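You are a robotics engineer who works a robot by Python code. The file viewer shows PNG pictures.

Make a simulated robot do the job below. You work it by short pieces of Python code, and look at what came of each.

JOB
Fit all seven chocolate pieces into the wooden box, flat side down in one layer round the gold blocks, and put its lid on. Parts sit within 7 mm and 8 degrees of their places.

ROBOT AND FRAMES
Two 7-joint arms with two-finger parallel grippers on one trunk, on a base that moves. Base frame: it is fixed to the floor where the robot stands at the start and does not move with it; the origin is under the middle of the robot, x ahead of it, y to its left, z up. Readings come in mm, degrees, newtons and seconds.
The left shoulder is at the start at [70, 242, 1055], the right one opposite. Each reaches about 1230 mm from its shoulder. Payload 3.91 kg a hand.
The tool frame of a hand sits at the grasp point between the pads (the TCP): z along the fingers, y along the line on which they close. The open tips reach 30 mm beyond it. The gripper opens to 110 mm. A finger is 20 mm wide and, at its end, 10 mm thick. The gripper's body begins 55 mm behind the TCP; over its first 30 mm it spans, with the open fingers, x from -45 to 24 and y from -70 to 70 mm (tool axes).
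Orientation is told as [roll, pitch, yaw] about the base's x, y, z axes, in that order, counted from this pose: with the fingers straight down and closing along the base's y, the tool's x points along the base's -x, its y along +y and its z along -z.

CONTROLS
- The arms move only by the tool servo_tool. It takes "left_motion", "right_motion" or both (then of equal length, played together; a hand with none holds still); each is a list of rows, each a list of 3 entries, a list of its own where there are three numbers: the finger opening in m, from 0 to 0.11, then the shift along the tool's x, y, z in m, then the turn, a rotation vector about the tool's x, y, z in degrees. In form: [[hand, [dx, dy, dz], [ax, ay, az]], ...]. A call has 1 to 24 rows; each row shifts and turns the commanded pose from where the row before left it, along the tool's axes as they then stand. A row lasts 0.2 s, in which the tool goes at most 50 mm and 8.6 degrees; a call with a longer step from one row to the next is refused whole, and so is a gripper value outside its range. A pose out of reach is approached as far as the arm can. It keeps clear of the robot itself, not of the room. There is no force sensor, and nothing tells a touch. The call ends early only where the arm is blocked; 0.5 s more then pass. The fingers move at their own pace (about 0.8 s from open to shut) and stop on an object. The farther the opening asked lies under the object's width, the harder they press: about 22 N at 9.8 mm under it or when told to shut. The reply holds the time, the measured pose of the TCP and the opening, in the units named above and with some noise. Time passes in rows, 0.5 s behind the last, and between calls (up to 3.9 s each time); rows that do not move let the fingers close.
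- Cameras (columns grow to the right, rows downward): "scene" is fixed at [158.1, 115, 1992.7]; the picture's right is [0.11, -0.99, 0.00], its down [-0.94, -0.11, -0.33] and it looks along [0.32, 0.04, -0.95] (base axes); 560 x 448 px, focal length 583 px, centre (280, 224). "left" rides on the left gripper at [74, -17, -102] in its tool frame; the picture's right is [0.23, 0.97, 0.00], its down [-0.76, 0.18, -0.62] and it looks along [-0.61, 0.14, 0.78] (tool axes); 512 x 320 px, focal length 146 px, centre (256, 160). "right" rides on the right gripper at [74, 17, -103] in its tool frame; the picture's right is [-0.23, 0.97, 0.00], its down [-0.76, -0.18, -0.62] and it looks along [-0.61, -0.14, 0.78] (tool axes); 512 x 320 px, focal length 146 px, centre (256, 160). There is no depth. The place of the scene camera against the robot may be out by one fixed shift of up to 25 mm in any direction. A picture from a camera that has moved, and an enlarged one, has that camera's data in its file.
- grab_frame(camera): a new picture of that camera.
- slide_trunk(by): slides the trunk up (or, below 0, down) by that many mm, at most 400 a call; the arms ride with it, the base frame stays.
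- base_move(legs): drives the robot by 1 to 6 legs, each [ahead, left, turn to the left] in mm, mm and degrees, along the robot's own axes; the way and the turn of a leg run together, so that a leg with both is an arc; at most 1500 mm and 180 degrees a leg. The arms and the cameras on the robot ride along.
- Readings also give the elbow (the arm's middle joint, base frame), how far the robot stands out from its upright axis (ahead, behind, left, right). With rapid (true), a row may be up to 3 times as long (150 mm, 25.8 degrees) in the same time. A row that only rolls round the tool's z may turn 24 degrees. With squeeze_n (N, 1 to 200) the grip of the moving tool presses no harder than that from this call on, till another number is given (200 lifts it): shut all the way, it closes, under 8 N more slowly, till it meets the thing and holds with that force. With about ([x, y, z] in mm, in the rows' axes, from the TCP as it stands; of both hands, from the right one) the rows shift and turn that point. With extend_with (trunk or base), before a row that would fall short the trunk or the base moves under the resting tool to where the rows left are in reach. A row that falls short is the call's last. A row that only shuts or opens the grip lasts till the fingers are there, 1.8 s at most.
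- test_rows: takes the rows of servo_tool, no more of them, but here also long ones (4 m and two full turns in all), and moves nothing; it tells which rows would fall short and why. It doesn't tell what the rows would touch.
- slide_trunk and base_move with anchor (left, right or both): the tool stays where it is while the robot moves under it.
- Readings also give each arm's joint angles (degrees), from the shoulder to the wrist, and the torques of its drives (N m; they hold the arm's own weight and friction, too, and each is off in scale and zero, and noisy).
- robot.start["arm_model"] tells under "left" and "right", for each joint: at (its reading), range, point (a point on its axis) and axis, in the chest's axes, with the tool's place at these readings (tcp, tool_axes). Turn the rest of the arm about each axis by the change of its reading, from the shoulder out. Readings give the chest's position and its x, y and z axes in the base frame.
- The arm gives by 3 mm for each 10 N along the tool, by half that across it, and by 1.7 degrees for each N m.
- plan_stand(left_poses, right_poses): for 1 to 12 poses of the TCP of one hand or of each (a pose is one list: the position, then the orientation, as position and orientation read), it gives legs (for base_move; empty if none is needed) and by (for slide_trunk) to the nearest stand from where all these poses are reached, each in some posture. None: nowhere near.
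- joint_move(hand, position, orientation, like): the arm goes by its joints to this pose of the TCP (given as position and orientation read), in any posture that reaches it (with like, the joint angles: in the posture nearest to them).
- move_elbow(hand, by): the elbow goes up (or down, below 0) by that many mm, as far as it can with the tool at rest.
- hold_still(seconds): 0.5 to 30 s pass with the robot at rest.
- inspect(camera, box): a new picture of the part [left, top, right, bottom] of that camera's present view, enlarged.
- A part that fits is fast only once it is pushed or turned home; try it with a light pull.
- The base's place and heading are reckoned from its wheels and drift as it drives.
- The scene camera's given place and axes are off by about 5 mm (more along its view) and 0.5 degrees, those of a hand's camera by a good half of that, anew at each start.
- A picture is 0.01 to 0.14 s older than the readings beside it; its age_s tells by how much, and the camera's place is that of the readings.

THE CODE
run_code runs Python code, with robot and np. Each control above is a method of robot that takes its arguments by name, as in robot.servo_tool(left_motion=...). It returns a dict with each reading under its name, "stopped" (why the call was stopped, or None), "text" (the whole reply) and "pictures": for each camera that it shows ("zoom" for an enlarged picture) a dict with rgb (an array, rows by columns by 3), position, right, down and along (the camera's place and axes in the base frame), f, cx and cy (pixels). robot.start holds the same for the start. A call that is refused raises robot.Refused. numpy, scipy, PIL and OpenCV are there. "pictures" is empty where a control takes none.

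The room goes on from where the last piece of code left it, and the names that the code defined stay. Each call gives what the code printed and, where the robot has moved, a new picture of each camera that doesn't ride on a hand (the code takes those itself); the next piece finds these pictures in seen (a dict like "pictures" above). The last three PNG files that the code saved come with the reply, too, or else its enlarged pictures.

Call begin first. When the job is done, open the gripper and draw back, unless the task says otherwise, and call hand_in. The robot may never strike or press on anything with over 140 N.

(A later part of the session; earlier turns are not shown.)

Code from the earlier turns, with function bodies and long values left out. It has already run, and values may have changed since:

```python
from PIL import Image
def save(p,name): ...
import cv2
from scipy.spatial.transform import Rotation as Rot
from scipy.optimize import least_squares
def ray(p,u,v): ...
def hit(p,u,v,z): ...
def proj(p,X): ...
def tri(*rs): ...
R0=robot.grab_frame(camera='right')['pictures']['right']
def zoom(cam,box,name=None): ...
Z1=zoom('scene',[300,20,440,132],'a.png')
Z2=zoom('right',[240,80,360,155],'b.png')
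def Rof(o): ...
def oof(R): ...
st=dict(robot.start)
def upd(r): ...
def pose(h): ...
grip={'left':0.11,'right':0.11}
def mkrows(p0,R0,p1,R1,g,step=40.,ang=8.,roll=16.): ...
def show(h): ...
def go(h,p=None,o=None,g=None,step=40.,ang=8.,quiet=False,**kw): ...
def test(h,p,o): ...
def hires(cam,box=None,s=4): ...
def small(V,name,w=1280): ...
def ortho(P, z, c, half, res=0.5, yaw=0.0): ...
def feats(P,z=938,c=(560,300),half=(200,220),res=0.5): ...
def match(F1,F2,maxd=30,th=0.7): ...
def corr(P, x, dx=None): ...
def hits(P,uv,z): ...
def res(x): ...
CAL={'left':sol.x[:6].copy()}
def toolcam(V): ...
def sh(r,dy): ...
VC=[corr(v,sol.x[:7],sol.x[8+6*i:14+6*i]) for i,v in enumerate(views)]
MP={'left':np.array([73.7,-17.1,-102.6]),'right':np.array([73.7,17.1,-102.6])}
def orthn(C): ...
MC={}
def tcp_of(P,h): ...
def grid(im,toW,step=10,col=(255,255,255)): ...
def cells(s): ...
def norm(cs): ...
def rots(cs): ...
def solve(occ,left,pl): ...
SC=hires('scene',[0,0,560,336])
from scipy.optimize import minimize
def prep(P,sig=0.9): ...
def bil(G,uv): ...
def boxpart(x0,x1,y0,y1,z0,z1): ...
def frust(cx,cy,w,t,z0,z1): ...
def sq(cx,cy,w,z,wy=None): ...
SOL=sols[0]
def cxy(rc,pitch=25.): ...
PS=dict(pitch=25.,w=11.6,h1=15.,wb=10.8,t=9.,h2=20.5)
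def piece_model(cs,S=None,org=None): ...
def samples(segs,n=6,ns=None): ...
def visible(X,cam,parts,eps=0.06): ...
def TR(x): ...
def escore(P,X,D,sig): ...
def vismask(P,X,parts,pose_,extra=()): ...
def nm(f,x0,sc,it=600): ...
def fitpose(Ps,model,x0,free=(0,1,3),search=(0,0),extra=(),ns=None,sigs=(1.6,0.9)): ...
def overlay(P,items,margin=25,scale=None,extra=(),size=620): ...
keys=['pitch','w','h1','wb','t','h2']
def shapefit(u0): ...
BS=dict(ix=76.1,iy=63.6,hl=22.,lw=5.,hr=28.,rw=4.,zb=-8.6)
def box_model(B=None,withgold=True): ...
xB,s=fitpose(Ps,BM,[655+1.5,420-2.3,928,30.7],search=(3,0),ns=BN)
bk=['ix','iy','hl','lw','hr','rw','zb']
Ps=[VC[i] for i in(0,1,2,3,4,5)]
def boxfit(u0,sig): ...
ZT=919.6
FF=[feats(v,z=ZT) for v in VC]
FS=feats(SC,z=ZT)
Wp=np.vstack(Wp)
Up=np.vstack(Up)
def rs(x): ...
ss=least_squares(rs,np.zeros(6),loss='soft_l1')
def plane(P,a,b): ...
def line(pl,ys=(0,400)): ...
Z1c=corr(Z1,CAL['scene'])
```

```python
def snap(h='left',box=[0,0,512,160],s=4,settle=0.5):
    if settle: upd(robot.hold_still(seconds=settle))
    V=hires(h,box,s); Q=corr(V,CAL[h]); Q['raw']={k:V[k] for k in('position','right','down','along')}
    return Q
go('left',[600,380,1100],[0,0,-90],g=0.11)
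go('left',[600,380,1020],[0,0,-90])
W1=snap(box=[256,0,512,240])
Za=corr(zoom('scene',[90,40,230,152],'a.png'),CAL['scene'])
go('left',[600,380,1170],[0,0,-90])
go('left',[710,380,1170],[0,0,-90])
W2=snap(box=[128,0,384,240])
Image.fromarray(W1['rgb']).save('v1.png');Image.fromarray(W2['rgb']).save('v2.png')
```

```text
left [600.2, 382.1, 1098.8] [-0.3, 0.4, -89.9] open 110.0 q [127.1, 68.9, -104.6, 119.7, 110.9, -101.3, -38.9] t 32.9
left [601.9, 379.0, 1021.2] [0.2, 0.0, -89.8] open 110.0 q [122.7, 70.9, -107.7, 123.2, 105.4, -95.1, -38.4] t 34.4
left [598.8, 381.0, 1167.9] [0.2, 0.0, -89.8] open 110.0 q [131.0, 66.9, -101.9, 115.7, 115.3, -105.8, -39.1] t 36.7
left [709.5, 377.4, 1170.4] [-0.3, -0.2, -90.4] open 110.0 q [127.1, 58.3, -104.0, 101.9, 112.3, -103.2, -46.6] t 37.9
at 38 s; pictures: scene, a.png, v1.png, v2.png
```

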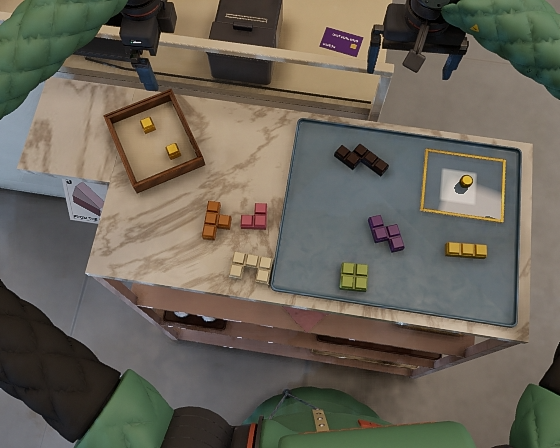

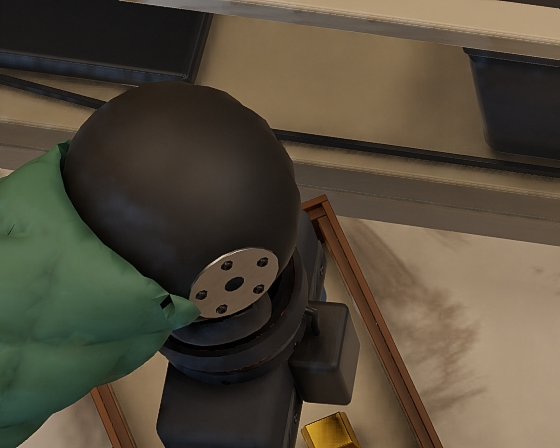

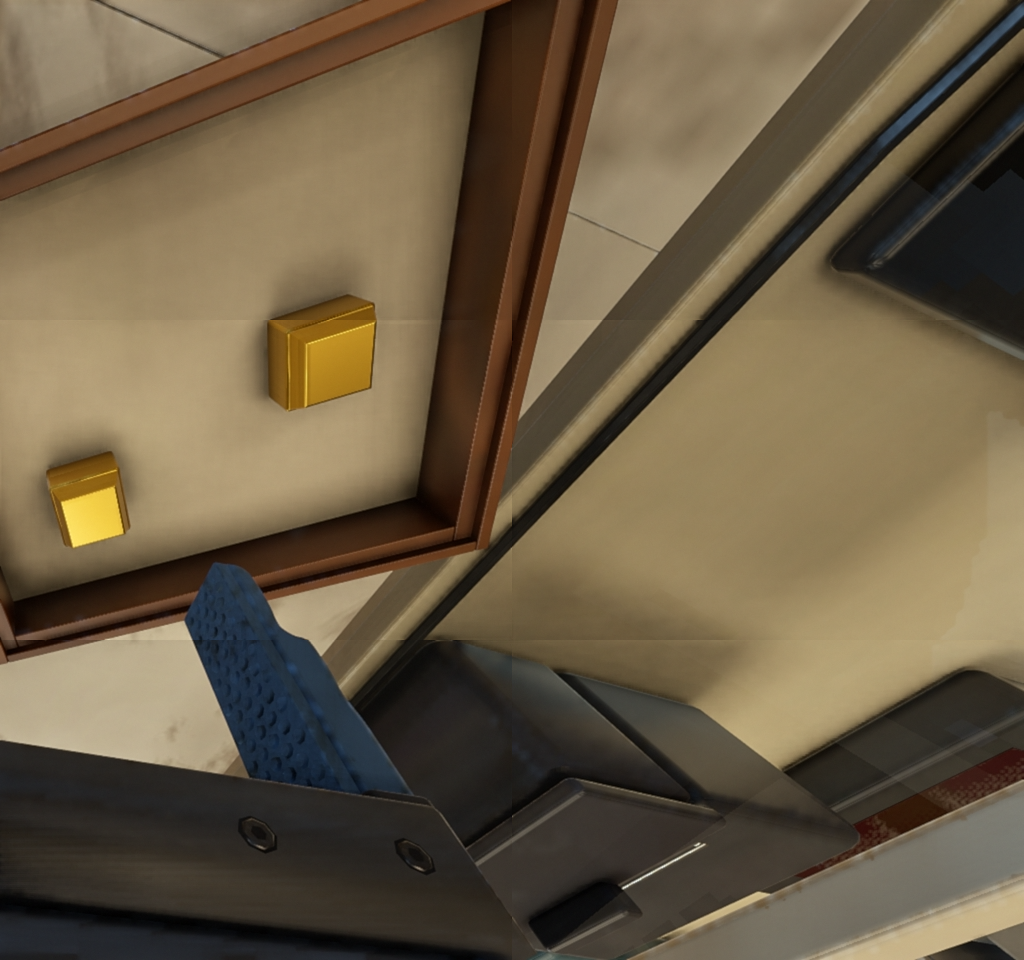

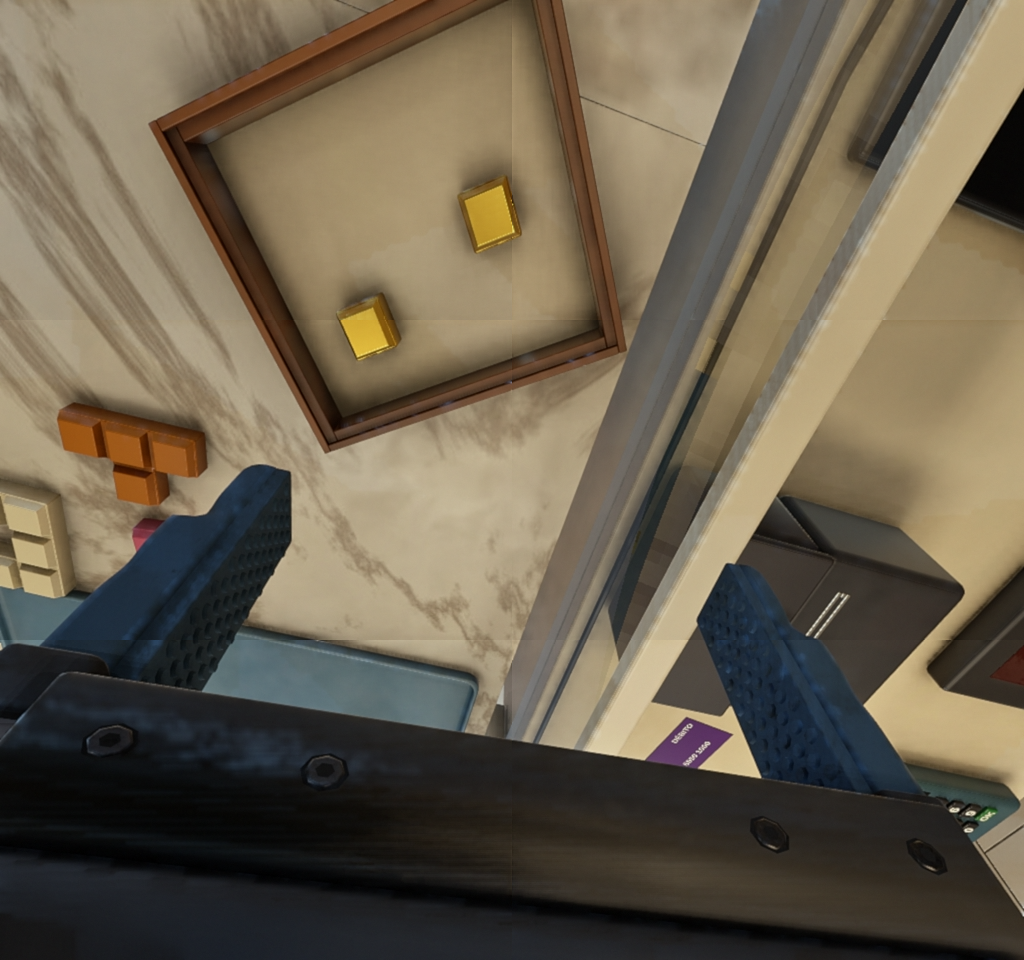

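```python
print('lower');line([plane(W1,(650,952),(1024,778)),plane(W2,(968,0),(590,735)),plane(VC[4],(1024+570,636),(1024+1020,283))],(300,400,500))
print('upper');line([plane(W1,(850,958),(1024,888)),plane(W2,(998,0),(598,735)),plane(VC[4],(1024+645,636),(1024+1020,335))],(300,400,500))
go('left',[560,250,1170],[0,0,-90])
go('left',[560,250,1100],[0,0,0])
Zb=corr(zoom('scene',[140,80,280,192]),CAL['scene'])
def drawbox(P,h,x0,x1,y0,y1,z0,z1,im=None,col=(0,255,0)):
    p,R=pose(h);im=P['rgb'].copy() if im is None else im
    C=np.array([[x,y,z] for x in(x0,x1) for y in(y0,y1) for z in(z0,z1)],float);uv=proj(P,C@R.T+p)
    for i in range(8):
        for b in(1,2,4):
            if not i&b: cv2.line(im,tuple(uv[i].astype(int)),tuple(uv[i|b].astype(int)),col,1,cv2.LINE_AA)
    return im
Image.fromarray(drawbox(Zb,'left',-45,24,-70,70,-85,-55)).save('a.png')
Zc=zoom('right',[392,0,512,75],'b.png')
```

```text
lower
  y 300 x,z [ 791.22 1053.02] [-0.22  0.13  0.32]
  y 400 x,z [ 795.45 1053.14] [ 0.29 -0.16 -0.42]
  y 500 x,z [ 799.68 1053.26] [ 0.8  -0.45 -1.16]
upper
  y 300 x,z [ 788.11 1071.94] [ 1.72 -1.   -2.49]
  y 400 x,z [ 794.5  1067.73] [ 0.51 -0.3  -0.74]
  y 500 x,z [ 800.88 1063.53] [-0.69  0.4   1.01]
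left [562.7, 252.5, 1170.1] [0.2, 0.0, -89.9] open 110.0 q [132.0, 57.5, -100.8, 121.8, 121.5, -99.2, -25.1] t 40.0
left [557.1, 249.4, 1100.6] [0.0, 0.1, -0.1] open 110.0 q [137.3, 57.6, -113.8, 126.8, 119.1, -89.8, 63.7] t 42.9
at 43 s; pictures: scene, a.png, b.png
```

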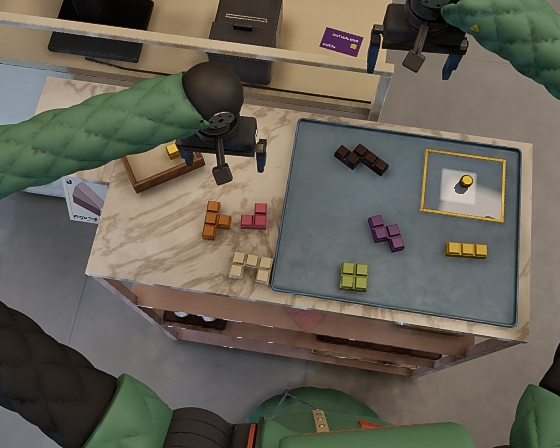

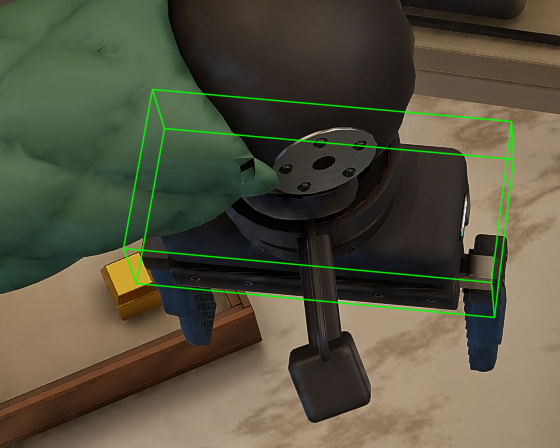

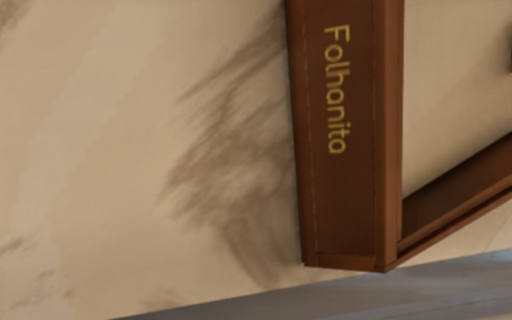

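```python
test('right',[520,-500,1200],[0,0,0])
go('right',[520,-500,1200],[0,0,0])
print(st['right_elbow'],st['stands out'])
go('left',[470,170,1090],[0,0,0]); B1=snap()
go('left',[500,-20,1100],[0,0,0]); B2=snap()
go('left',[640,0,1100],[0,0,0]); B3=snap()
print(st['left_elbow'])
small(np.vstack([v['rgb'] for v in (B1,B2,B3)]),'v1.png',1100)
```

```text
every row is in reach
right [517.3, -501.8, 1201.1] [0.1, 0.1, -0.1] open 110.2 q [147.4, 78.9, -111.8, 116.2, -64.2, 115.8, -138.9] t 47.0
[156.6, -769.2, 1163.8] [613.0, 270.0, 767.0, 855.0]
left [468.5, 171.3, 1091.6] [0.0, 0.2, 0.2] open 110.0 q [139.7, 52.5, -111.6, 136.1, 123.9, -83.7, 76.1] t 48.8
left [501.0, -18.6, 1099.8] [0.1, -0.2, 0.2] open 110.0 q [135.6, 28.5, -106.7, 124.8, 126.8, -75.2, 85.6] t 50.9
left [640.4, 1.1, 1099.2] [-0.3, 0.3, -0.4] open 110.0 q [130.3, 28.3, -110.5, 110.5, 123.3, -79.1, 72.3] t 52.7
[452.8, 467.8, 1367.5]
at 53 s; pictures: scene, v1.png
```

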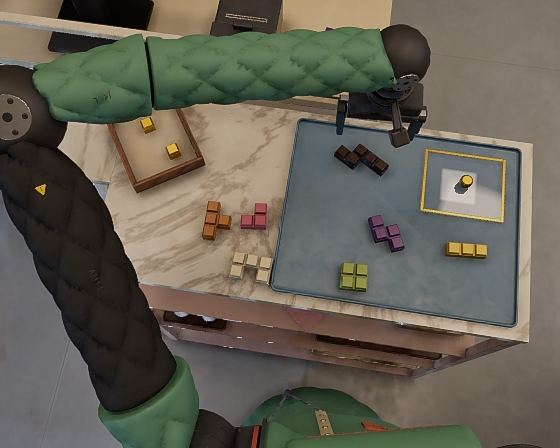

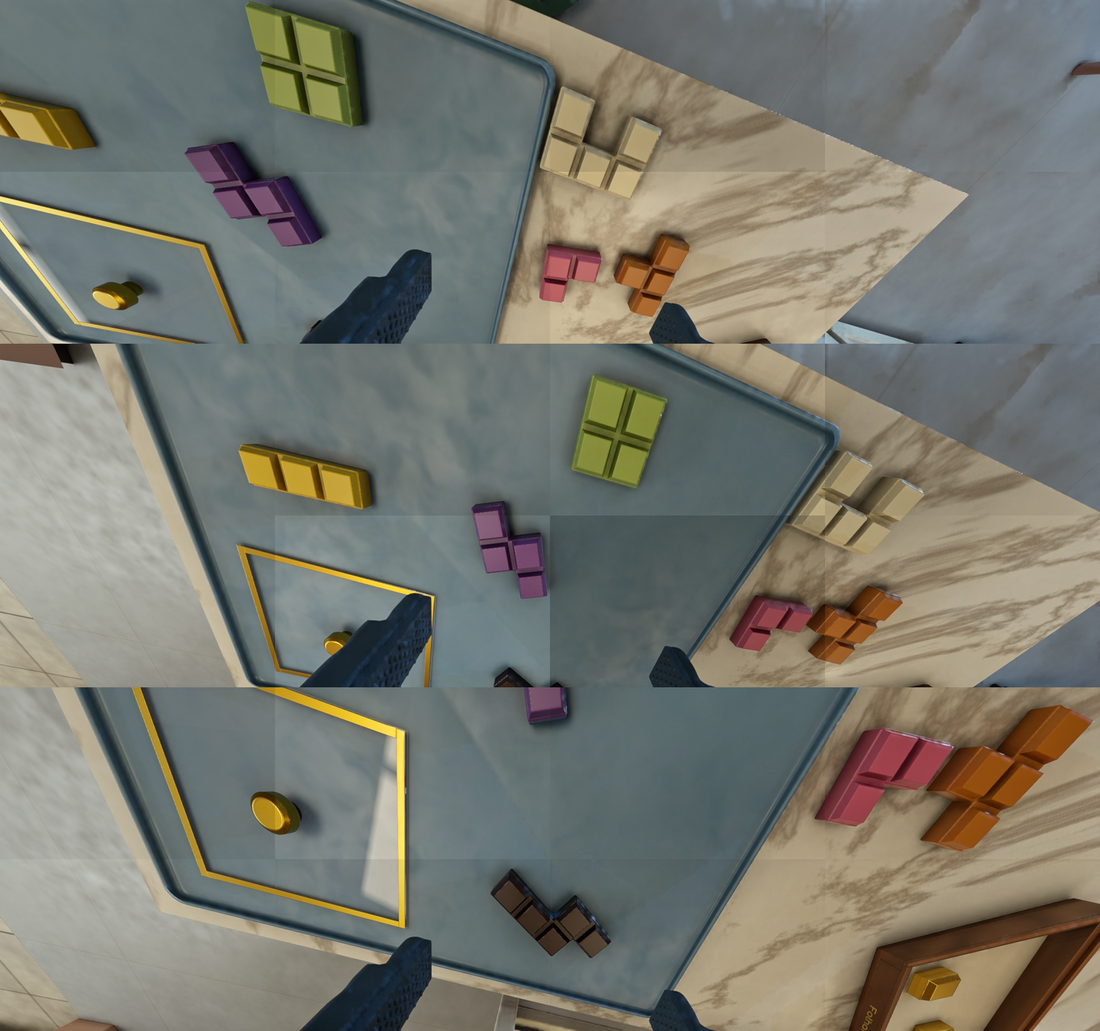

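```python
BS.update(ix=76.2,iy=63.6,hl=23.,lw=5.35,hr=26.4,rw=3.7,zb=-6.5)
BM,BN=box_model(); PM={n:piece_model(cs) for n,cs in SOL.items()}
xB=np.array([654.23,416.34,927.7,30.61])
SCc=corr(SC,CAL['scene'])
def o2w(u,v):
    X=np.array([770-0.7*v,550-0.7*u,940]);return hit(SCc,*proj(SC,X),943)
tops={'T':[(375,329),(374,364),(373,400),(410,366)],'L':[(505,320),(507,357),(471,360)],
'U':[(464,466),(501,468),(538,471),(461,503),(535,507)],'N':[(712,120),(745,139),(764,107),(796,127),(828,149)],
'S':[(822,319),(836,353),(870,340),(882,377)],'O':[(757,462),(793,462),(757,499),(793,499)],'I':[(1034,374),(1071,372),(1107,371)]}
XP={}
for n,tp in tops.items():
    W=np.array([o2w(*t) for t in tp])[:,:2];c=W.mean(0);M=np.array([cxy(k) for k in SOL[n]]);M=M-M.mean(0)
    best=[]
    for a in np.arange(-180,180,0.5):
        Q=M@TR([0,0,0,a])[1][:2,:2].T+c
        best.append((np.linalg.norm(Q[:,None]-W[None],axis=2).min(1).mean(),a))
    e,a=min(best);z0=ZT if n in'TLU' else ZT+3
    Ps={'T':[VC[5],VC[8],B1],'L':[VC[5],VC[8],B1,B2],'U':[B1,B2,VC[6]],'N':[B3,VC[5],VC[0]],'S':[B1,B2,VC[6]],'O':[B1,B2,VC[6]],'I':[B2,B1,SCc]}[n]
    x,s=fitpose(Ps[:2],PM[n],[c[0],c[1],z0,a],search=(4,1.5),free=(0,1,3))
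    x,s=fitpose(Ps,PM[n],x,free=(0,1,2,3));XP[n]=x;print(n,round(e,1),c,a,'->',x,s)
ims=[overlay(P,[(PM[n],XP[n])],size=400) for n,P in(('U',B1),('N',B3),('S',B2),('O',B2),('I',B2),('S',B1))]
Image.fromarray(np.vstack([np.hstack(ims[:3]),np.hstack(ims[3:])])).save('o1.png')
```

```text
T 0.4 [500.81 274.42] 177.0 -> [501.25 275.98 920.89 178.7 ] 3.9278917917789795
L 0.3 [512.83 197.64] 93.5 -> [514.31 198.36 920.66  93.69] 3.563465739320277
U 0.5 [418.36 195.23] 175.5 -> [418.34 196.41 920.81 174.91] 3.605568957669042
N 1.1 [659.42   6.63] 57.0 -> [656.71   5.35 923.05  54.88] 4.6051849095881865
S 0.8 [508.2  -48.69] -161.0 -> [ 507.02  -48.86  924.18 -160.55] 3.760603767747706
O 0.3 [417.36   5.89] 179.0 -> [417.04   6.42 924.2  179.9 ] 3.779322096182057
I 0.2 [ 488.81 -198.48] -178.5 -> [ 488.46 -198.78  923.64 -178.97] 4.6298409055211724
at 53 s; pictures: o1.png
```

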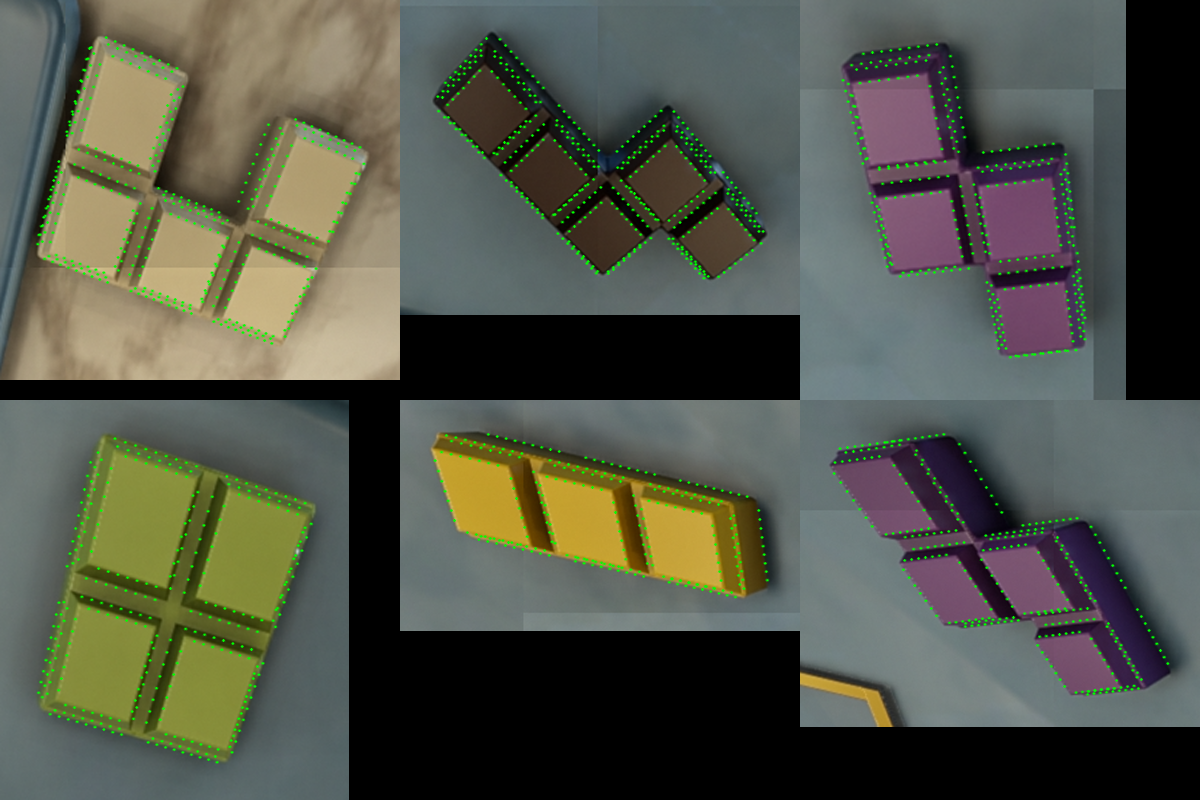

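```python
ORG={n:np.mean([cxy(c) for c in cs],0) for n,cs in SOL.items()}
def est(h='left'):
    P=robot.grab_frame(camera=h)['pictures'][h];p1,R1=tcp_of(P,h);p2,R2=pose(h)
    return 0.6*p1+0.4*p2, orthn(0.5*R1+0.5*R2)
def rel(dp=(0,0,0),drv=(0,0,0),h='left',g=None,step=40.,ang=8.,R0=None,**kw):
    # world shift and world rotation vector (deg), from the commanded pose
    R0=est(h)[1] if R0 is None else R0
    if g is not None: grip[h]=g
    R1=Rot.from_rotvec(drv,degrees=True).as_matrix()@R0
    rows=mkrows(np.zeros(3),R0,np.array(dp,float),R1,grip[h],step,ang)
    for i in range(0,len(rows),24):
        r=upd(robot.servo_tool(**{h+'_motion':rows[i:i+24]},**kw))
        if r['stopped']: print(r['text']); raise RuntimeError('stopped')
    return r
def goto(p,yaw=None,h='left',g=None,fix=1,step=40.,ang=8.,o=None,quiet=False):
    for k in range(1+fix):
        p0,R0=est(h);R1=Rof([0,0,yaw] if o is None else o)
        dp=np.array(p,float)-p0;rv=Rot.from_matrix(R1@R0.T).as_rotvec(degrees=True)
        if k and np.linalg.norm(dp)<1.0 and np.linalg.norm(rv)<0.3: break
        rel(dp,rv,h,g,step,ang,R0)
    if not quiet:
        p0,R0=est(h);print('at',p0,oof(R0),'open',st[h+'_opening'],'q',st[h+'_joint angles'])
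def setgrip(g,h='left',**kw):
    grip[h]=g;upd(robot.servo_tool(**{h+'_motion':[[g,[0,0,0],[0,0,0]]]},**kw));print('opening',st[h+'_opening'])
def wrap(a): return (a+180)%360-180
GR={'L':(-60.5,-12.5,180,48.7),'O':(-50,37.5,90,48.7),'N':(11.5,-25,0,23.7),'I':(60.5,0,0,73.7),'S':(11,25,0,23.7),'T':(37.5,-23.5,-90,23.7),'U':(-12.5,25,-90,23.7)}
def grasp_pose(n,x,dz):
    p,R=TR(x[:4]);a,b,gy,w=GR[n]
    return p+R@np.r_[np.array([a,b])-ORG[n],dz],wrap(x[3]+gy)
gp,gy=grasp_pose('L',XP['L'],33);print(gp,gy)
goto([gp[0],gp[1],1100],0,fix=0)
goto([gp[0],gp[1],1020],gy,g=0.07)
BOXV=[128,0,384,160]
V=snap(box=BOXV)
x,s=fitpose([V],PM['L'],XP['L'],search=(2,0));print(x,s)
x2,s=fitpose([V],PM['L'],x,free=(0,1,2,3));print(x2,s)
Image.fromarray(overlay(V,[(PM['L'],x2)])).save('o1.png');save(V,'v1.png')
```

```text
[518.88 192.31 953.66] -86.31196436327332
at [ 518.68  195.44 1100.32] [-0.05 -0.17 -0.05] open 110.0 q [138.4, 53.3, -112.9, 130.7, 121.7, -85.9, 70.4]
at [ 518.85  192.44 1020.63] [ -0.08   0.02 -85.98] open 70.0 q [124.2, 55.6, -106.0, 134.5, 112.1, -86.0, -10.6]
[516.23 198.49 920.66  93.7 ] 3.6783070518739422
[516.26 198.01 919.21  93.56] 3.7146335989164254
at 59 s; pictures: scene, o1.png, v1.png
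```

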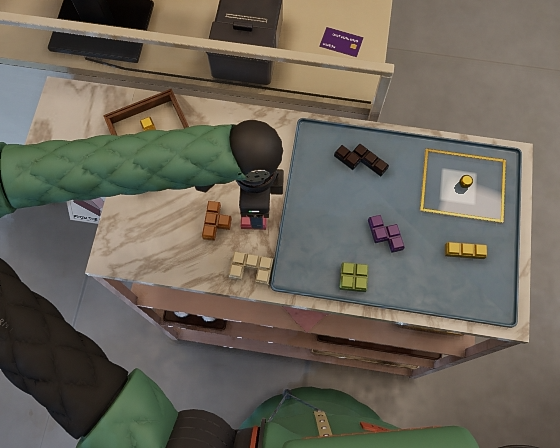

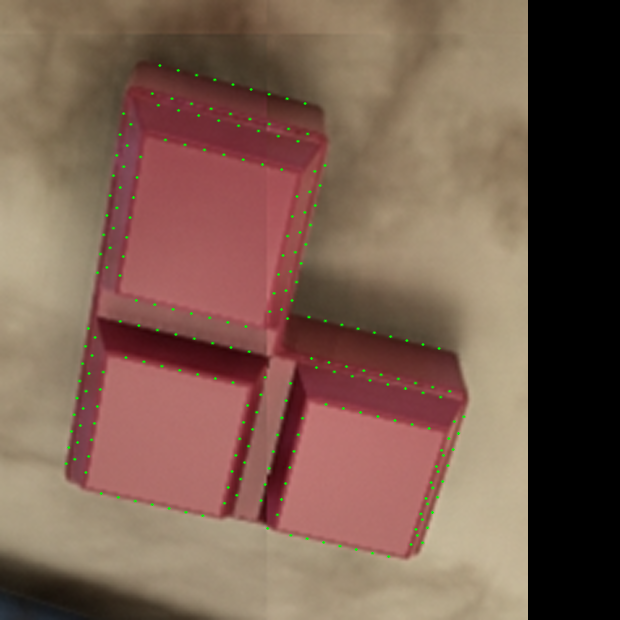

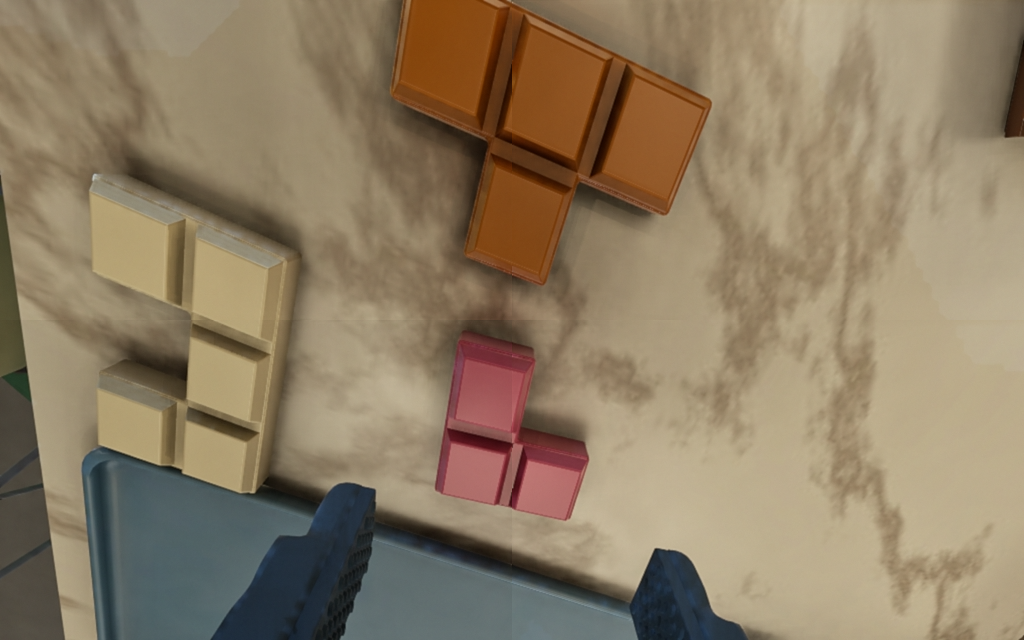

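```python
# map of marble points confirmed in two views
mp=[];md=[]
for i in range(len(FF)):
    idx=set()
    for j in range(len(FF)):
        if i!=j:
            m=match(FF[i],FF[j],maxd=0.5)
            idx|=set(m[:,0].tolist())
    idx=sorted(idx);mp.append(FF[i][0][idx]);md.append(FF[i][2][idx])
MAP=(np.vstack(mp),np.vstack(md));print(len(MAP[0]))
from scipy.spatial import cKDTree
MT=cKDTree(MAP[0][:,:2])
def localise(V,verbose=True):
    F=feats(V,z=ZT);W=[];U=[]
    for k,nb in enumerate(MT.query_ball_point(F[0][:,:2],4.)):
        if nb:
            d=np.linalg.norm(MAP[1][nb]-F[2][k],axis=1);j=d.argmin()
            if d[j]<170: W.append(MAP[0][nb[j]]);U.append(F[1][k])
    if len(W)<25:
        if verbose: print('localise: too few',len(W))
        return V
    W=np.array(W);U=np.array(U);Z=np.zeros(6);x=np.zeros(6);ok=np.ones(len(W),bool)
    for it in range(3):
        f=lambda x:np.r_[(hits(corr(V,Z,x),U[ok],ZT)-W[ok])[:,:2].ravel()/0.3,x[:3]/0.8,x[3:]/0.12]
        x=least_squares(f,x,loss='cauchy').x
        e=np.linalg.norm(hits(corr(V,Z,x),U,ZT)-W,axis=1);ok=e<0.6
        if ok.sum()<15: 
            if verbose: print('localise: failed')
            return V
    if verbose: print('localise',ok.sum(),len(W),x,round(e[ok].mean(),2))
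    return corr(V,Z,x)
def tcpc(V,h='left'):
    # TCP from a calibrated view
    x=CAL[h];C2=np.stack([V['right'],V['down'],V['along']],1);C=C2@Rot.from_rotvec(x[3:6],degrees=True).as_matrix().T
    R=C@MC[h].T;return V['position']-C@x[:3]-R@MP[h],R
VL=localise(V);p,R=tcpc(VL);print(p,oof(R))
for d in ([0.5,0,0],[0.5,0,0],[0,-0.5,0],[-1,0,0],[0,0,-10]):
    rel(d);VL=localise(snap(box=BOXV));p2,R=tcpc(VL);print(d,'->',p2-p,oof(R),st['left_position']);p=p2
x,s=fitpose([VL],PM['L'],x2,free=(0,1,2,3));print(x,s)
```

```text
12558
localise 492 499 [-1.66 -0.3  -0.5  -0.07  0.01  0.06] 0.14
[ 518.75  192.06 1020.37] [ -0.11   0.   -85.99]
localise 468 474 [-1.69 -0.19 -0.47 -0.08  0.01  0.05] 0.14
[0.5, 0, 0] -> [-0.05  0.07  0.04] [ -0.11  -0.01 -86.  ] [518.8, 192.1, 1021.3]
localise 449 454 [-0.44  0.79 -0.57 -0.07 -0.01  0.11] 0.14
[0.5, 0, 0] -> [ 0.92 -0.1  -0.16] [ -0.09   0.05 -85.99] [519.4, 191.2, 1020.1]
localise 455 462 [-0.49  0.81 -0.55 -0.07 -0.01  0.11] 0.14
[0, -0.5, 0] -> [0.03 0.01 0.02] [ -0.09   0.04 -86.  ] [519.5, 191.2, 1020.1]
localise 487 493 [ 1.46 -0.15 -0.42 -0.   -0.04  0.09] 0.15
[-1, 0, 0] -> [-1.03 -0.19 -0.04] [ -0.09   0.03 -85.99] [520.3, 191.4, 1019.9]
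localise 455 461 [ 0.52 -0.16 -0.23 -0.03 -0.    0.06] 0.14
[0, 0, -10] -> [  0.07  -0.79 -10.48] [ -0.13  -0.01 -85.99] [518.2, 189.9, 1009.0]
[514.69 197.52 918.92  93.63] 3.7457946782903973
at 63 s; pictures: scene, 328_zoom.png, 329_zoom.png, 330_zoom.png
```

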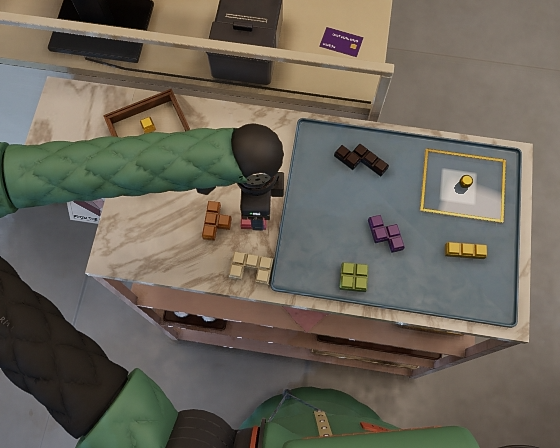

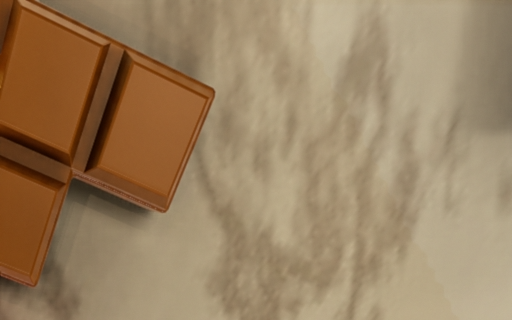

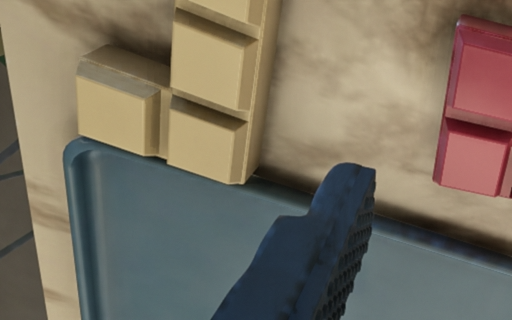

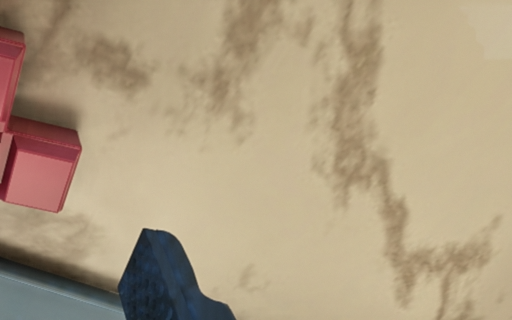

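```python
Ps=[VL,localise(V,False),VC[5],VC[8],VC[9],VC[3],VC[10]]
xT=XP['T'].copy();xL=XP['L'].copy()
u=np.r_[25,11.85,15,10.85,9,21.5,ZT,501.39,275.77,178.41,514.6,197.7,93.7]
u,v=shapefit(u);print(dict(zip(keys,u[:6].round(2))),u[6:],v)
XP['L']=np.array([u[10],u[11],ZT,u[12]]);XP['T']=np.array([u[7],u[8],ZT,u[9]])
gp,gy=grasp_pose('L',XP['L'],33);p,R=tcpc(VL);print(gp,gy,p)
def move_from(p,R,p1,yaw,step=25.,**kw):
    rv=Rot.from_matrix(Rof([0,0,yaw])@R.T).as_rotvec(degrees=True);rel(np.array(p1)-p,rv,R0=R,step=step,**kw)
move_from(p,R,gp+[0,0,25],gy,g=0.064)
VL=localise(snap(box=BOXV));p,R=tcpc(VL);print(p,oof(R))
save(VL,'v1.png')
```

```text
{'pitch': np.float64(25.06), 'w': np.float64(11.77), 'h1': np.float64(15.36), 'wb': np.float64(10.91), 't': np.float64(9.04), 'h2': np.float64(21.98)} [919.84 501.38 275.81 178.58 514.59 197.89  93.75] -3.8620729678605312
[519.16 191.85 952.6 ] -86.24831928534797 [ 518.69  191.07 1009.74]
localise 217 220 [ 0.52  0.17 -1.73  0.1   0.04 -0.06] 0.14
[518.85 192.67 977.54] [  0.26   0.16 -86.49]
at 65 s; pictures: scene, v1.png
```

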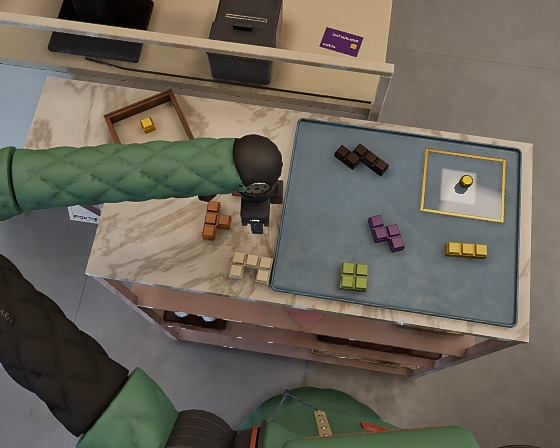

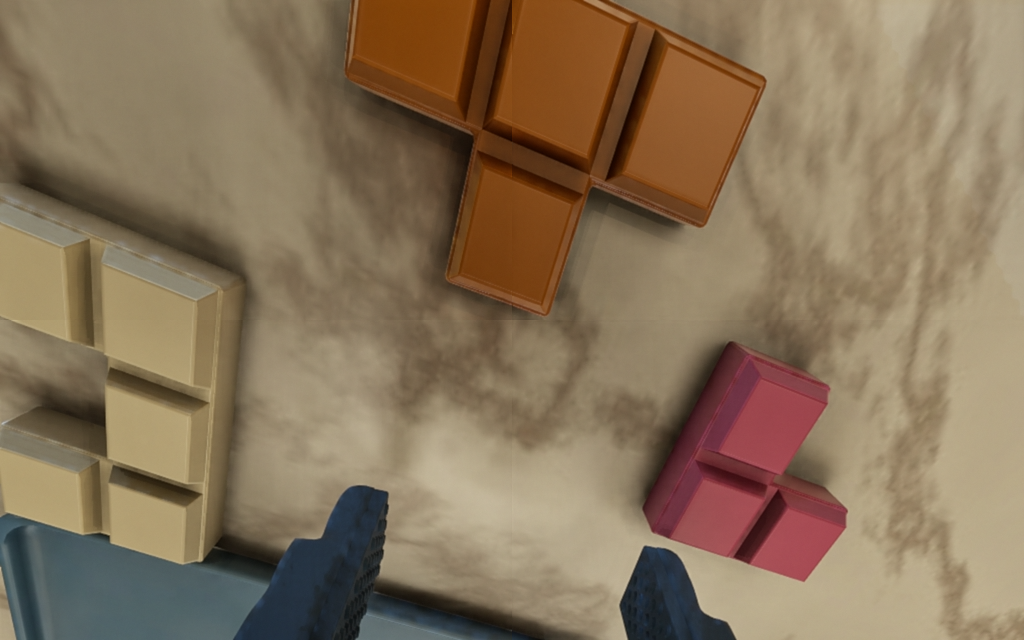

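```python
PS.update(w=11.8,h1=15.4,wb=10.9,t=9.,h2=22.);PM={n:piece_model(cs) for n,cs in SOL.items()};BM,BN=box_model()
W=np.array([hit(VL,*t,ZT+22) for t in[(775,415),(720,517),(795,535)]]);print(W,W.mean(0))
def coarse(n,W,near=None):
    W=np.array(W)[:,:2];c=W.mean(0);M=np.array([cxy(k) for k in SOL[n]]);M=M-M.mean(0);best=[]
    for a in (np.arange(-180,180,0.5) if near is None else np.arange(near-44,near+44,0.5)):
        Q=M@TR([0,0,0,a])[1][:2,:2].T+c
        best.append((np.linalg.norm(Q[:,None]-W[None],axis=2).min(1).mean(),a))
    e,a=min(best);return c,a,e
c,a,e=coarse('L',W);x,s=fitpose([VL],PM['L'],[*c,ZT,a],search=(2,1.5));print('L',x,s,e);XP['L']=x
for n in 'TU':
    print(n,XP[n],fitpose([VL],PM[n],np.r_[XP[n][:2],ZT,XP[n][3]],search=(2,0)))
print(st['left_joint torques'])
rel([0,0,110])
goto([500,330,1150],-86,fix=0)
```

```text
[[569.1  241.9  941.6 ]
 [569.7  214.88 941.6 ]
 [591.63 215.82 941.6 ]] [576.81 224.2  941.6 ]
L [577.9  221.99 919.6   87.73] 3.414192632048339 1.4539222077364389
T [501.38 275.81 919.6  178.58] (array([501.34, 275.77, 919.6 , 178.62]), np.float64(4.107382459140541))
U [418.34 196.41 920.81 174.91] (array([418.35, 195.88, 919.6 , 174.94]), np.float64(3.3448405662645055))
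[34.58, -9.25, 15.08, -6.75, -0.65, 0.22, 0.1]
at [ 500.83  332.32 1151.63] [ -0.04  -0.26 -86.  ] open 63.7 q [134.9, 69.7, -102.1, 128.4, 121.1, -103.5, -25.2]
at 68 s; pictures: scene
```

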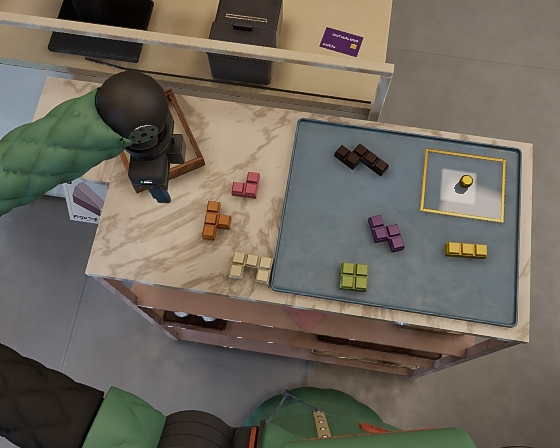

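```python
def look_piece(n,search=(2,0),loc=True,zfree=False):
    V=snap(box=BOXV)
    if loc: V=localise(V)
    x,s=fitpose([V],PM[n],XP[n],search=search)
    if zfree: x,s=fitpose([V],PM[n],x,free=(0,1,2,3))
    p,R=tcpc(V);print(n,'at',x,'score',round(s,2),'| tcp',p,oof(R))
    return V,x,s,p,R
gp,gy=grasp_pose('L',XP['L'],33);print(gp,gy)
goto([gp[0],gp[1],1020],gy,g=0.066,fix=0)
V,x,s,p,R=look_piece('L')
assert s>3.2
XP['L']=x;gp,gy=grasp_pose('L',x,33)
move_from(p,R,gp+[0,0,28],gy)
V,x,s,p,R=look_piece('L')
Image.fromarray(overlay(V,[(PM['L'],x)],margin=120)).save('o1.png')
```

```text
[581.81 215.5  952.6 ] -92.27027787182999
at [ 582.38  215.64 1020.06] [  0.09   0.19 -92.05] open 66.1 q [121.9, 55.8, -106.8, 127.4, 109.6, -87.4, -23.4]
localise 407 410 [-1.43  0.15  1.12 -0.01  0.11 -0.05] 0.15
L at [577.87 221.7  919.6   87.7 ] score 3.68 | tcp [ 581.14  216.66 1020.32] [ -0.     0.15 -92.03]
localise 228 229 [-0.25  0.12 -0.53  0.07  0.    0.06] 0.14
L at [577.87 221.64 919.6   87.85] score 3.52 | tcp [581.3  215.45 980.73] [ -0.06   0.17 -92.52]
at 72 s; pictures: scene, o1.png
```

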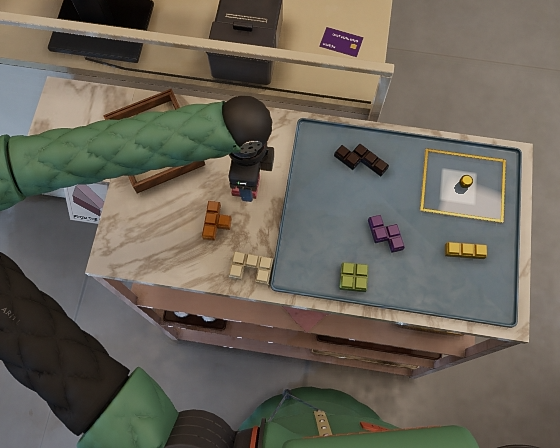

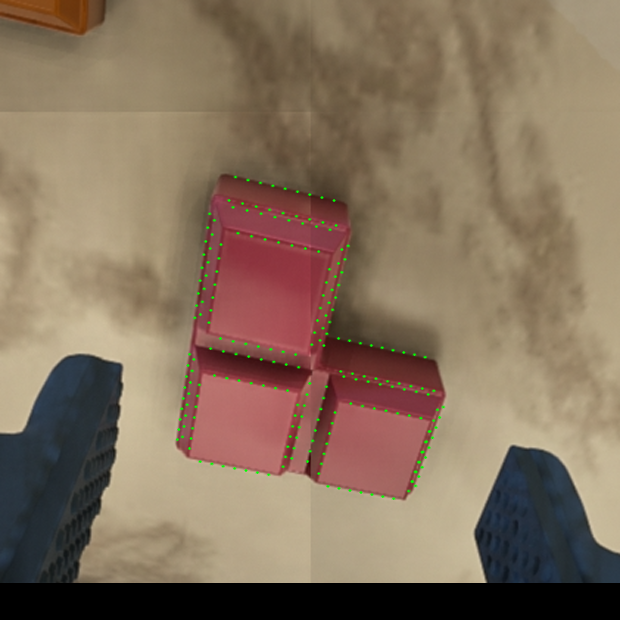

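```python
def fingers(V,o=None):
    o=(st['left_opening'] if o is None else o)/2;p,R=tcpc(V);pp=[]
    for sg in(1,-1):
        a,b=sorted([sg*(o-1),sg*(o+11)]);pp.append(boxpart(-11,13,a,b,-60,30))
        a,b=sorted([sg*(o-1),sg*(o+16)]);pp.append(boxpart(-12,14,a,b,-60,6))
    pp.append(boxpart(-30,25,-70,70,-110,-52))
    return [((p,R),pp)]
def x6(p,R):
    yaw=np.degrees(np.arctan2(R[1,0],R[0,0]));rv=Rot.from_matrix(TR([0,0,0,yaw])[1].T@R).as_rotvec(degrees=True)
    return np.r_[p,yaw,rv[0],rv[1]]
def inhand(V,x):
    p,R=tcpc(V);q,Q=TR(x);return R.T@(q-p),R.T@Q
def fromhand(V,ih):
    p,R=tcpc(V);return x6(p+R@ih[0],R@ih[1])
XP['L']=x;gp,gy=grasp_pose('L',x,34)
move_from(p,R,gp,gy,step=15)
setgrip(0.0,squeeze_n=18)
V=localise(snap(box=BOXV));x,s=fitpose([V],PM['L'],XP['L'],search=(1,0),extra=fingers(V));print(x,s,tcpc(V)[0],st['left_opening'])
IH=inhand(V,x);print(IH[0],oof(IH[1].T))
im1=overlay(V,[(PM['L'],x)],margin=60,extra=fingers(V))
rel([0,0,60],step=20)
V=localise(snap(box=BOXV));x0=fromhand(V,IH);x,s=fitpose([V],PM['L'],x0,free=range(6),extra=fingers(V));print(x0,x,s,st['left_opening'])
x,s=fitpose([V],PM['L'],x0,extra=fingers(V));print(x,s)
Image.fromarray(np.hstack([im1,overlay(V,[(PM['L'],x)],margin=60,extra=fingers(V))])).save('o1.png')
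```

```text
opening 47.9
localise 120 120 [-0.13  0.35 -0.41 -0.05 -0.01  0.09] 0.14
[577.27 221.73 919.6   87.39] 3.2498845396658886 [581.07 215.24 952.93] 47.9
[ 6.41 -3.86 33.34] [  -0.28   -0.09 -179.4 ]
localise 407 408 [-0.92  0.29 -1.13 -0.03 -0.03  0.15] 0.15
[575.71 222.19 979.92  87.38   0.02  -0.05] [575.99 222.15 980.59  87.72  -0.44   0.63] 3.9906010806819823 47.9
[575.92 221.94 979.92  87.8    0.02  -0.05] 3.8863121050805294
at 76 s; pictures: scene, o1.png
```

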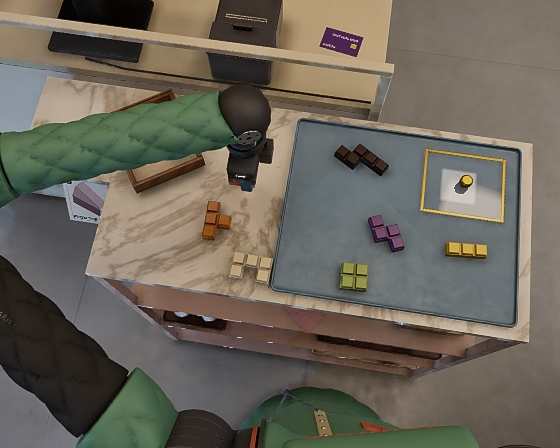

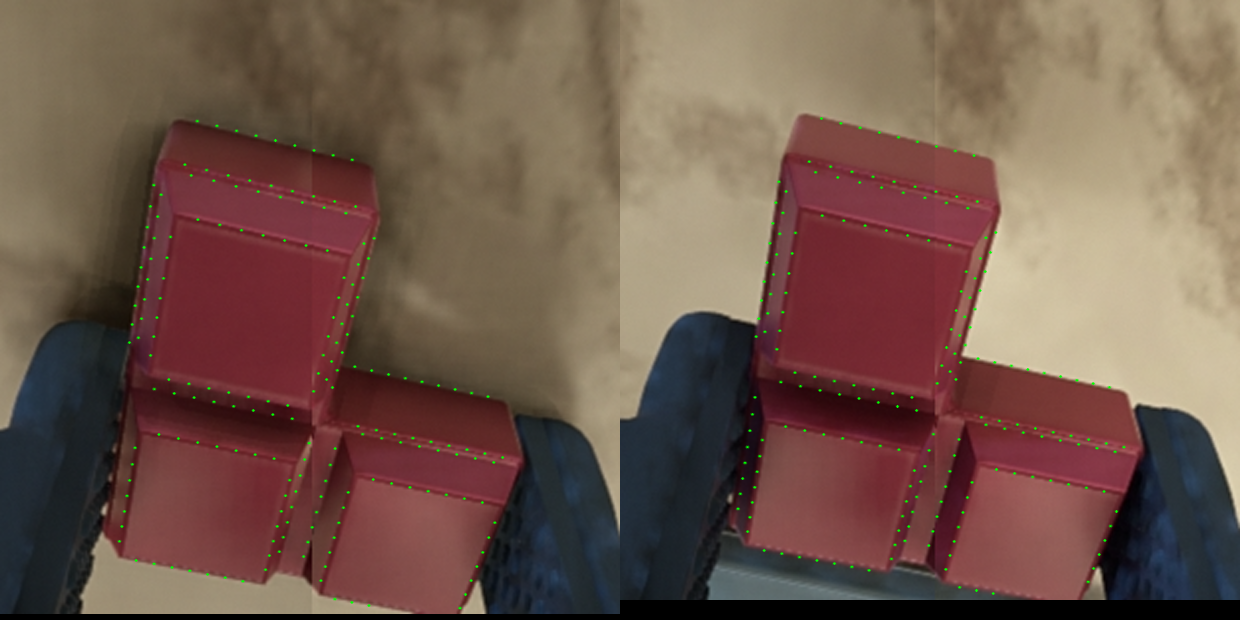

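```python
HV=[128,0,384,240]
PLACED={}   # poses in the box frame
def b2w(xb,xB_=None):
    p,R=TR(xB if xB_ is None else xB_);q,Q=TR(xb);return x6(p+R@q,R@Q)
def w2b(xw,xB_=None):
    p,R=TR(xB if xB_ is None else xB_);q,Q=TR(xw);return x6(R.T@(q-p),R.T@Q)
def home(n): return np.r_[ORG[n],0,0,0,0]
def occl(skip=None): return [(TR(b2w(x)),PM[k][1]) for k,x in PLACED.items() if k!=skip]
def boxview(V,ex,search=(0,0),free=(0,1,3)):
    return fitpose([V],BM,xB,search=search,free=free,extra=ex+occl(),ns=BN)
def look_place(n,target=None,search=(0,0),pic=True,six=False):
    global xB,IH
    V=localise(snap(box=HV));fx=fingers(V);x0=fromhand(V,IH)
    x,s=fitpose([V],PM[n],x0,extra=fx+[(TR(xB),BM[1])]+occl(),free=range(6) if six else (0,1,3))
    xb,sb=boxview(V,fx+[(TR(x),PM[n][1])],search)
    print('box',xb,round(sb,2),'moved',xb-xB,'| held',round(s,2),'slip',x-x0);xB=xb
    e=w2b(x)-(home(n) if target is None else target);e[3]=wrap(e[3]);print('  error in box frame',e,'open',st['left_opening'])
    if pic:
        im=overlay(V,[(BM,xB),(PM[n],x)]+[(PM[k],b2w(v)) for k,v in PLACED.items()],extra=fx+[(TR(x),PM[n][1]),(TR(xB),BM[1])]+occl(),size=900);Image.fromarray(im).save('o1.png')
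    return V,x,e
def carry(V,x,xt,step=25.,level=True):
    # move so that the held piece goes from pose x to pose xt (world)
    p,R=tcpc(V);q,Q=TR(x);qt,Qt=TR(xt)
    D=Qt@Q.T if level else TR([0,0,0,wrap(xt[3]-x[3])])[1]
    p1=qt+D@(p-q);rel(p1-p,Rot.from_matrix(D).as_rotvec(degrees=True),R0=R,step=step)
def up(xb,dz): 
    y=np.array(xb,float);y[2]+=dz;return y
IH=inhand(V,x)
carry(V,x,b2w(up(home('L'),55)),step=30)
V,x,e=look_place('L',search=(2,0));show('left')
```

```text
localise 409 421 [-0.11  0.98 -1.43  0.03  0.01  0.03] 0.15
box [653.92 416.16 927.7   30.58] 4.65 moved [-0.31 -0.18  0.   -0.03] | held 3.32 slip [ 0.23  0.01  0.   -0.26  0.    0.  ]
  error in box frame [ 2.42 -0.66 55.65 -0.37 -0.16 -0.06] open 47.9
left [611.0, 374.6, 1017.4] [-0.2, 0.0, -149.5] open 47.9 q [118.9, 70.2, -104.6, 121.9, 104.6, -95.6, -98.2] t 79.6
at 80 s; pictures: scene, o1.png
```

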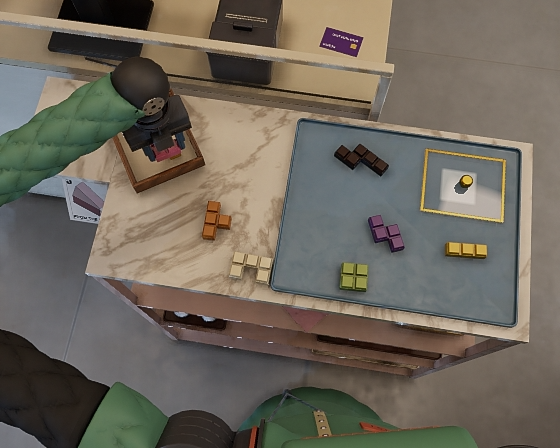

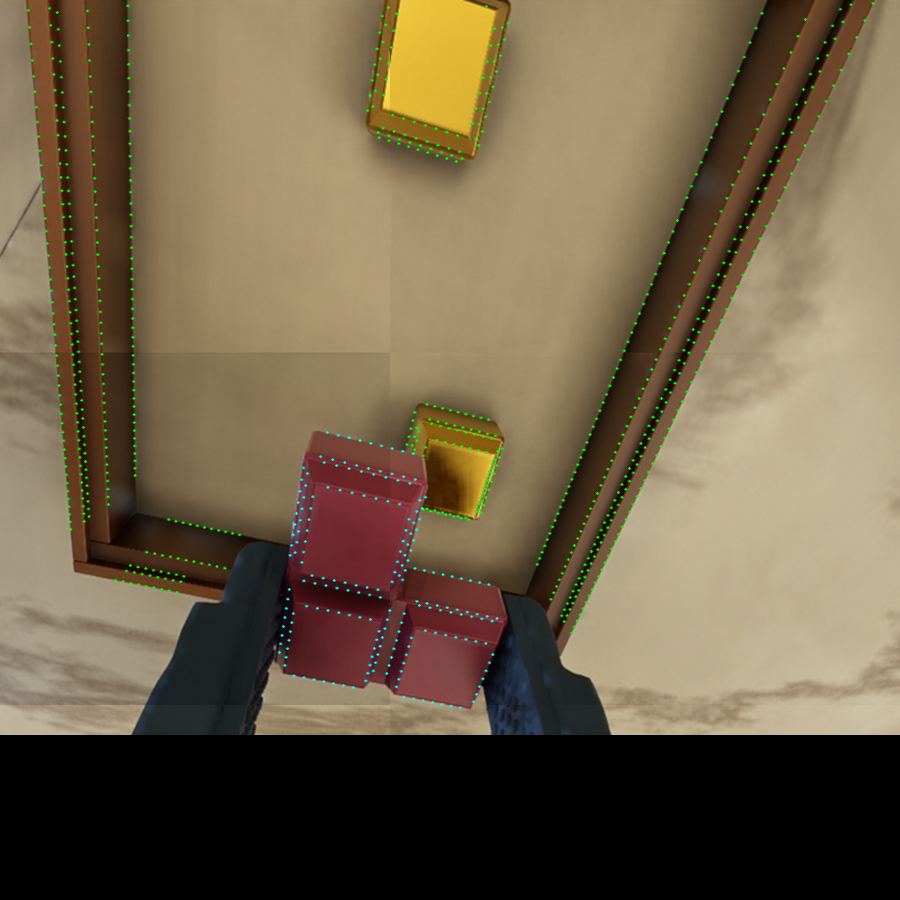

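```python
tg=home('L')+[-0.25,0,0,0,0,0]
carry(V,x,b2w(up(tg,38)),step=10,level=False)
V,x,e=look_place('L',tg)
carry(V,x,b2w(up(tg,26)),step=8,level=False)
V,x,e=look_place('L',tg)
```

```text
localise 325 333 [-0.26 -0.17  0.81  0.04 -0.01  0.07] 0.15
box [653.96 416.15 927.7   30.58] 4.71 moved [ 0.04 -0.01  0.   -0.01] | held 3.35 slip [ 0.23 -0.    0.   -0.44  0.    0.  ]
  error in box frame [-0.76 -0.45 36.89 -0.05 -0.09  0.04] open 47.9
localise 272 280 [-0.07  0.13 -0.87  0.01  0.04  0.04] 0.14
box [653.96 416.04 927.7   30.5 ] 4.62 moved [ 0.   -0.11  0.   -0.08] | held 3.3 slip [ 0.15  0.06  0.   -0.13  0.    0.  ]
  error in box frame [-0.65  0.56 27.05  0.31 -0.07 -0.  ] open 47.9
at 82 s; pictures: scene, o1.png
```

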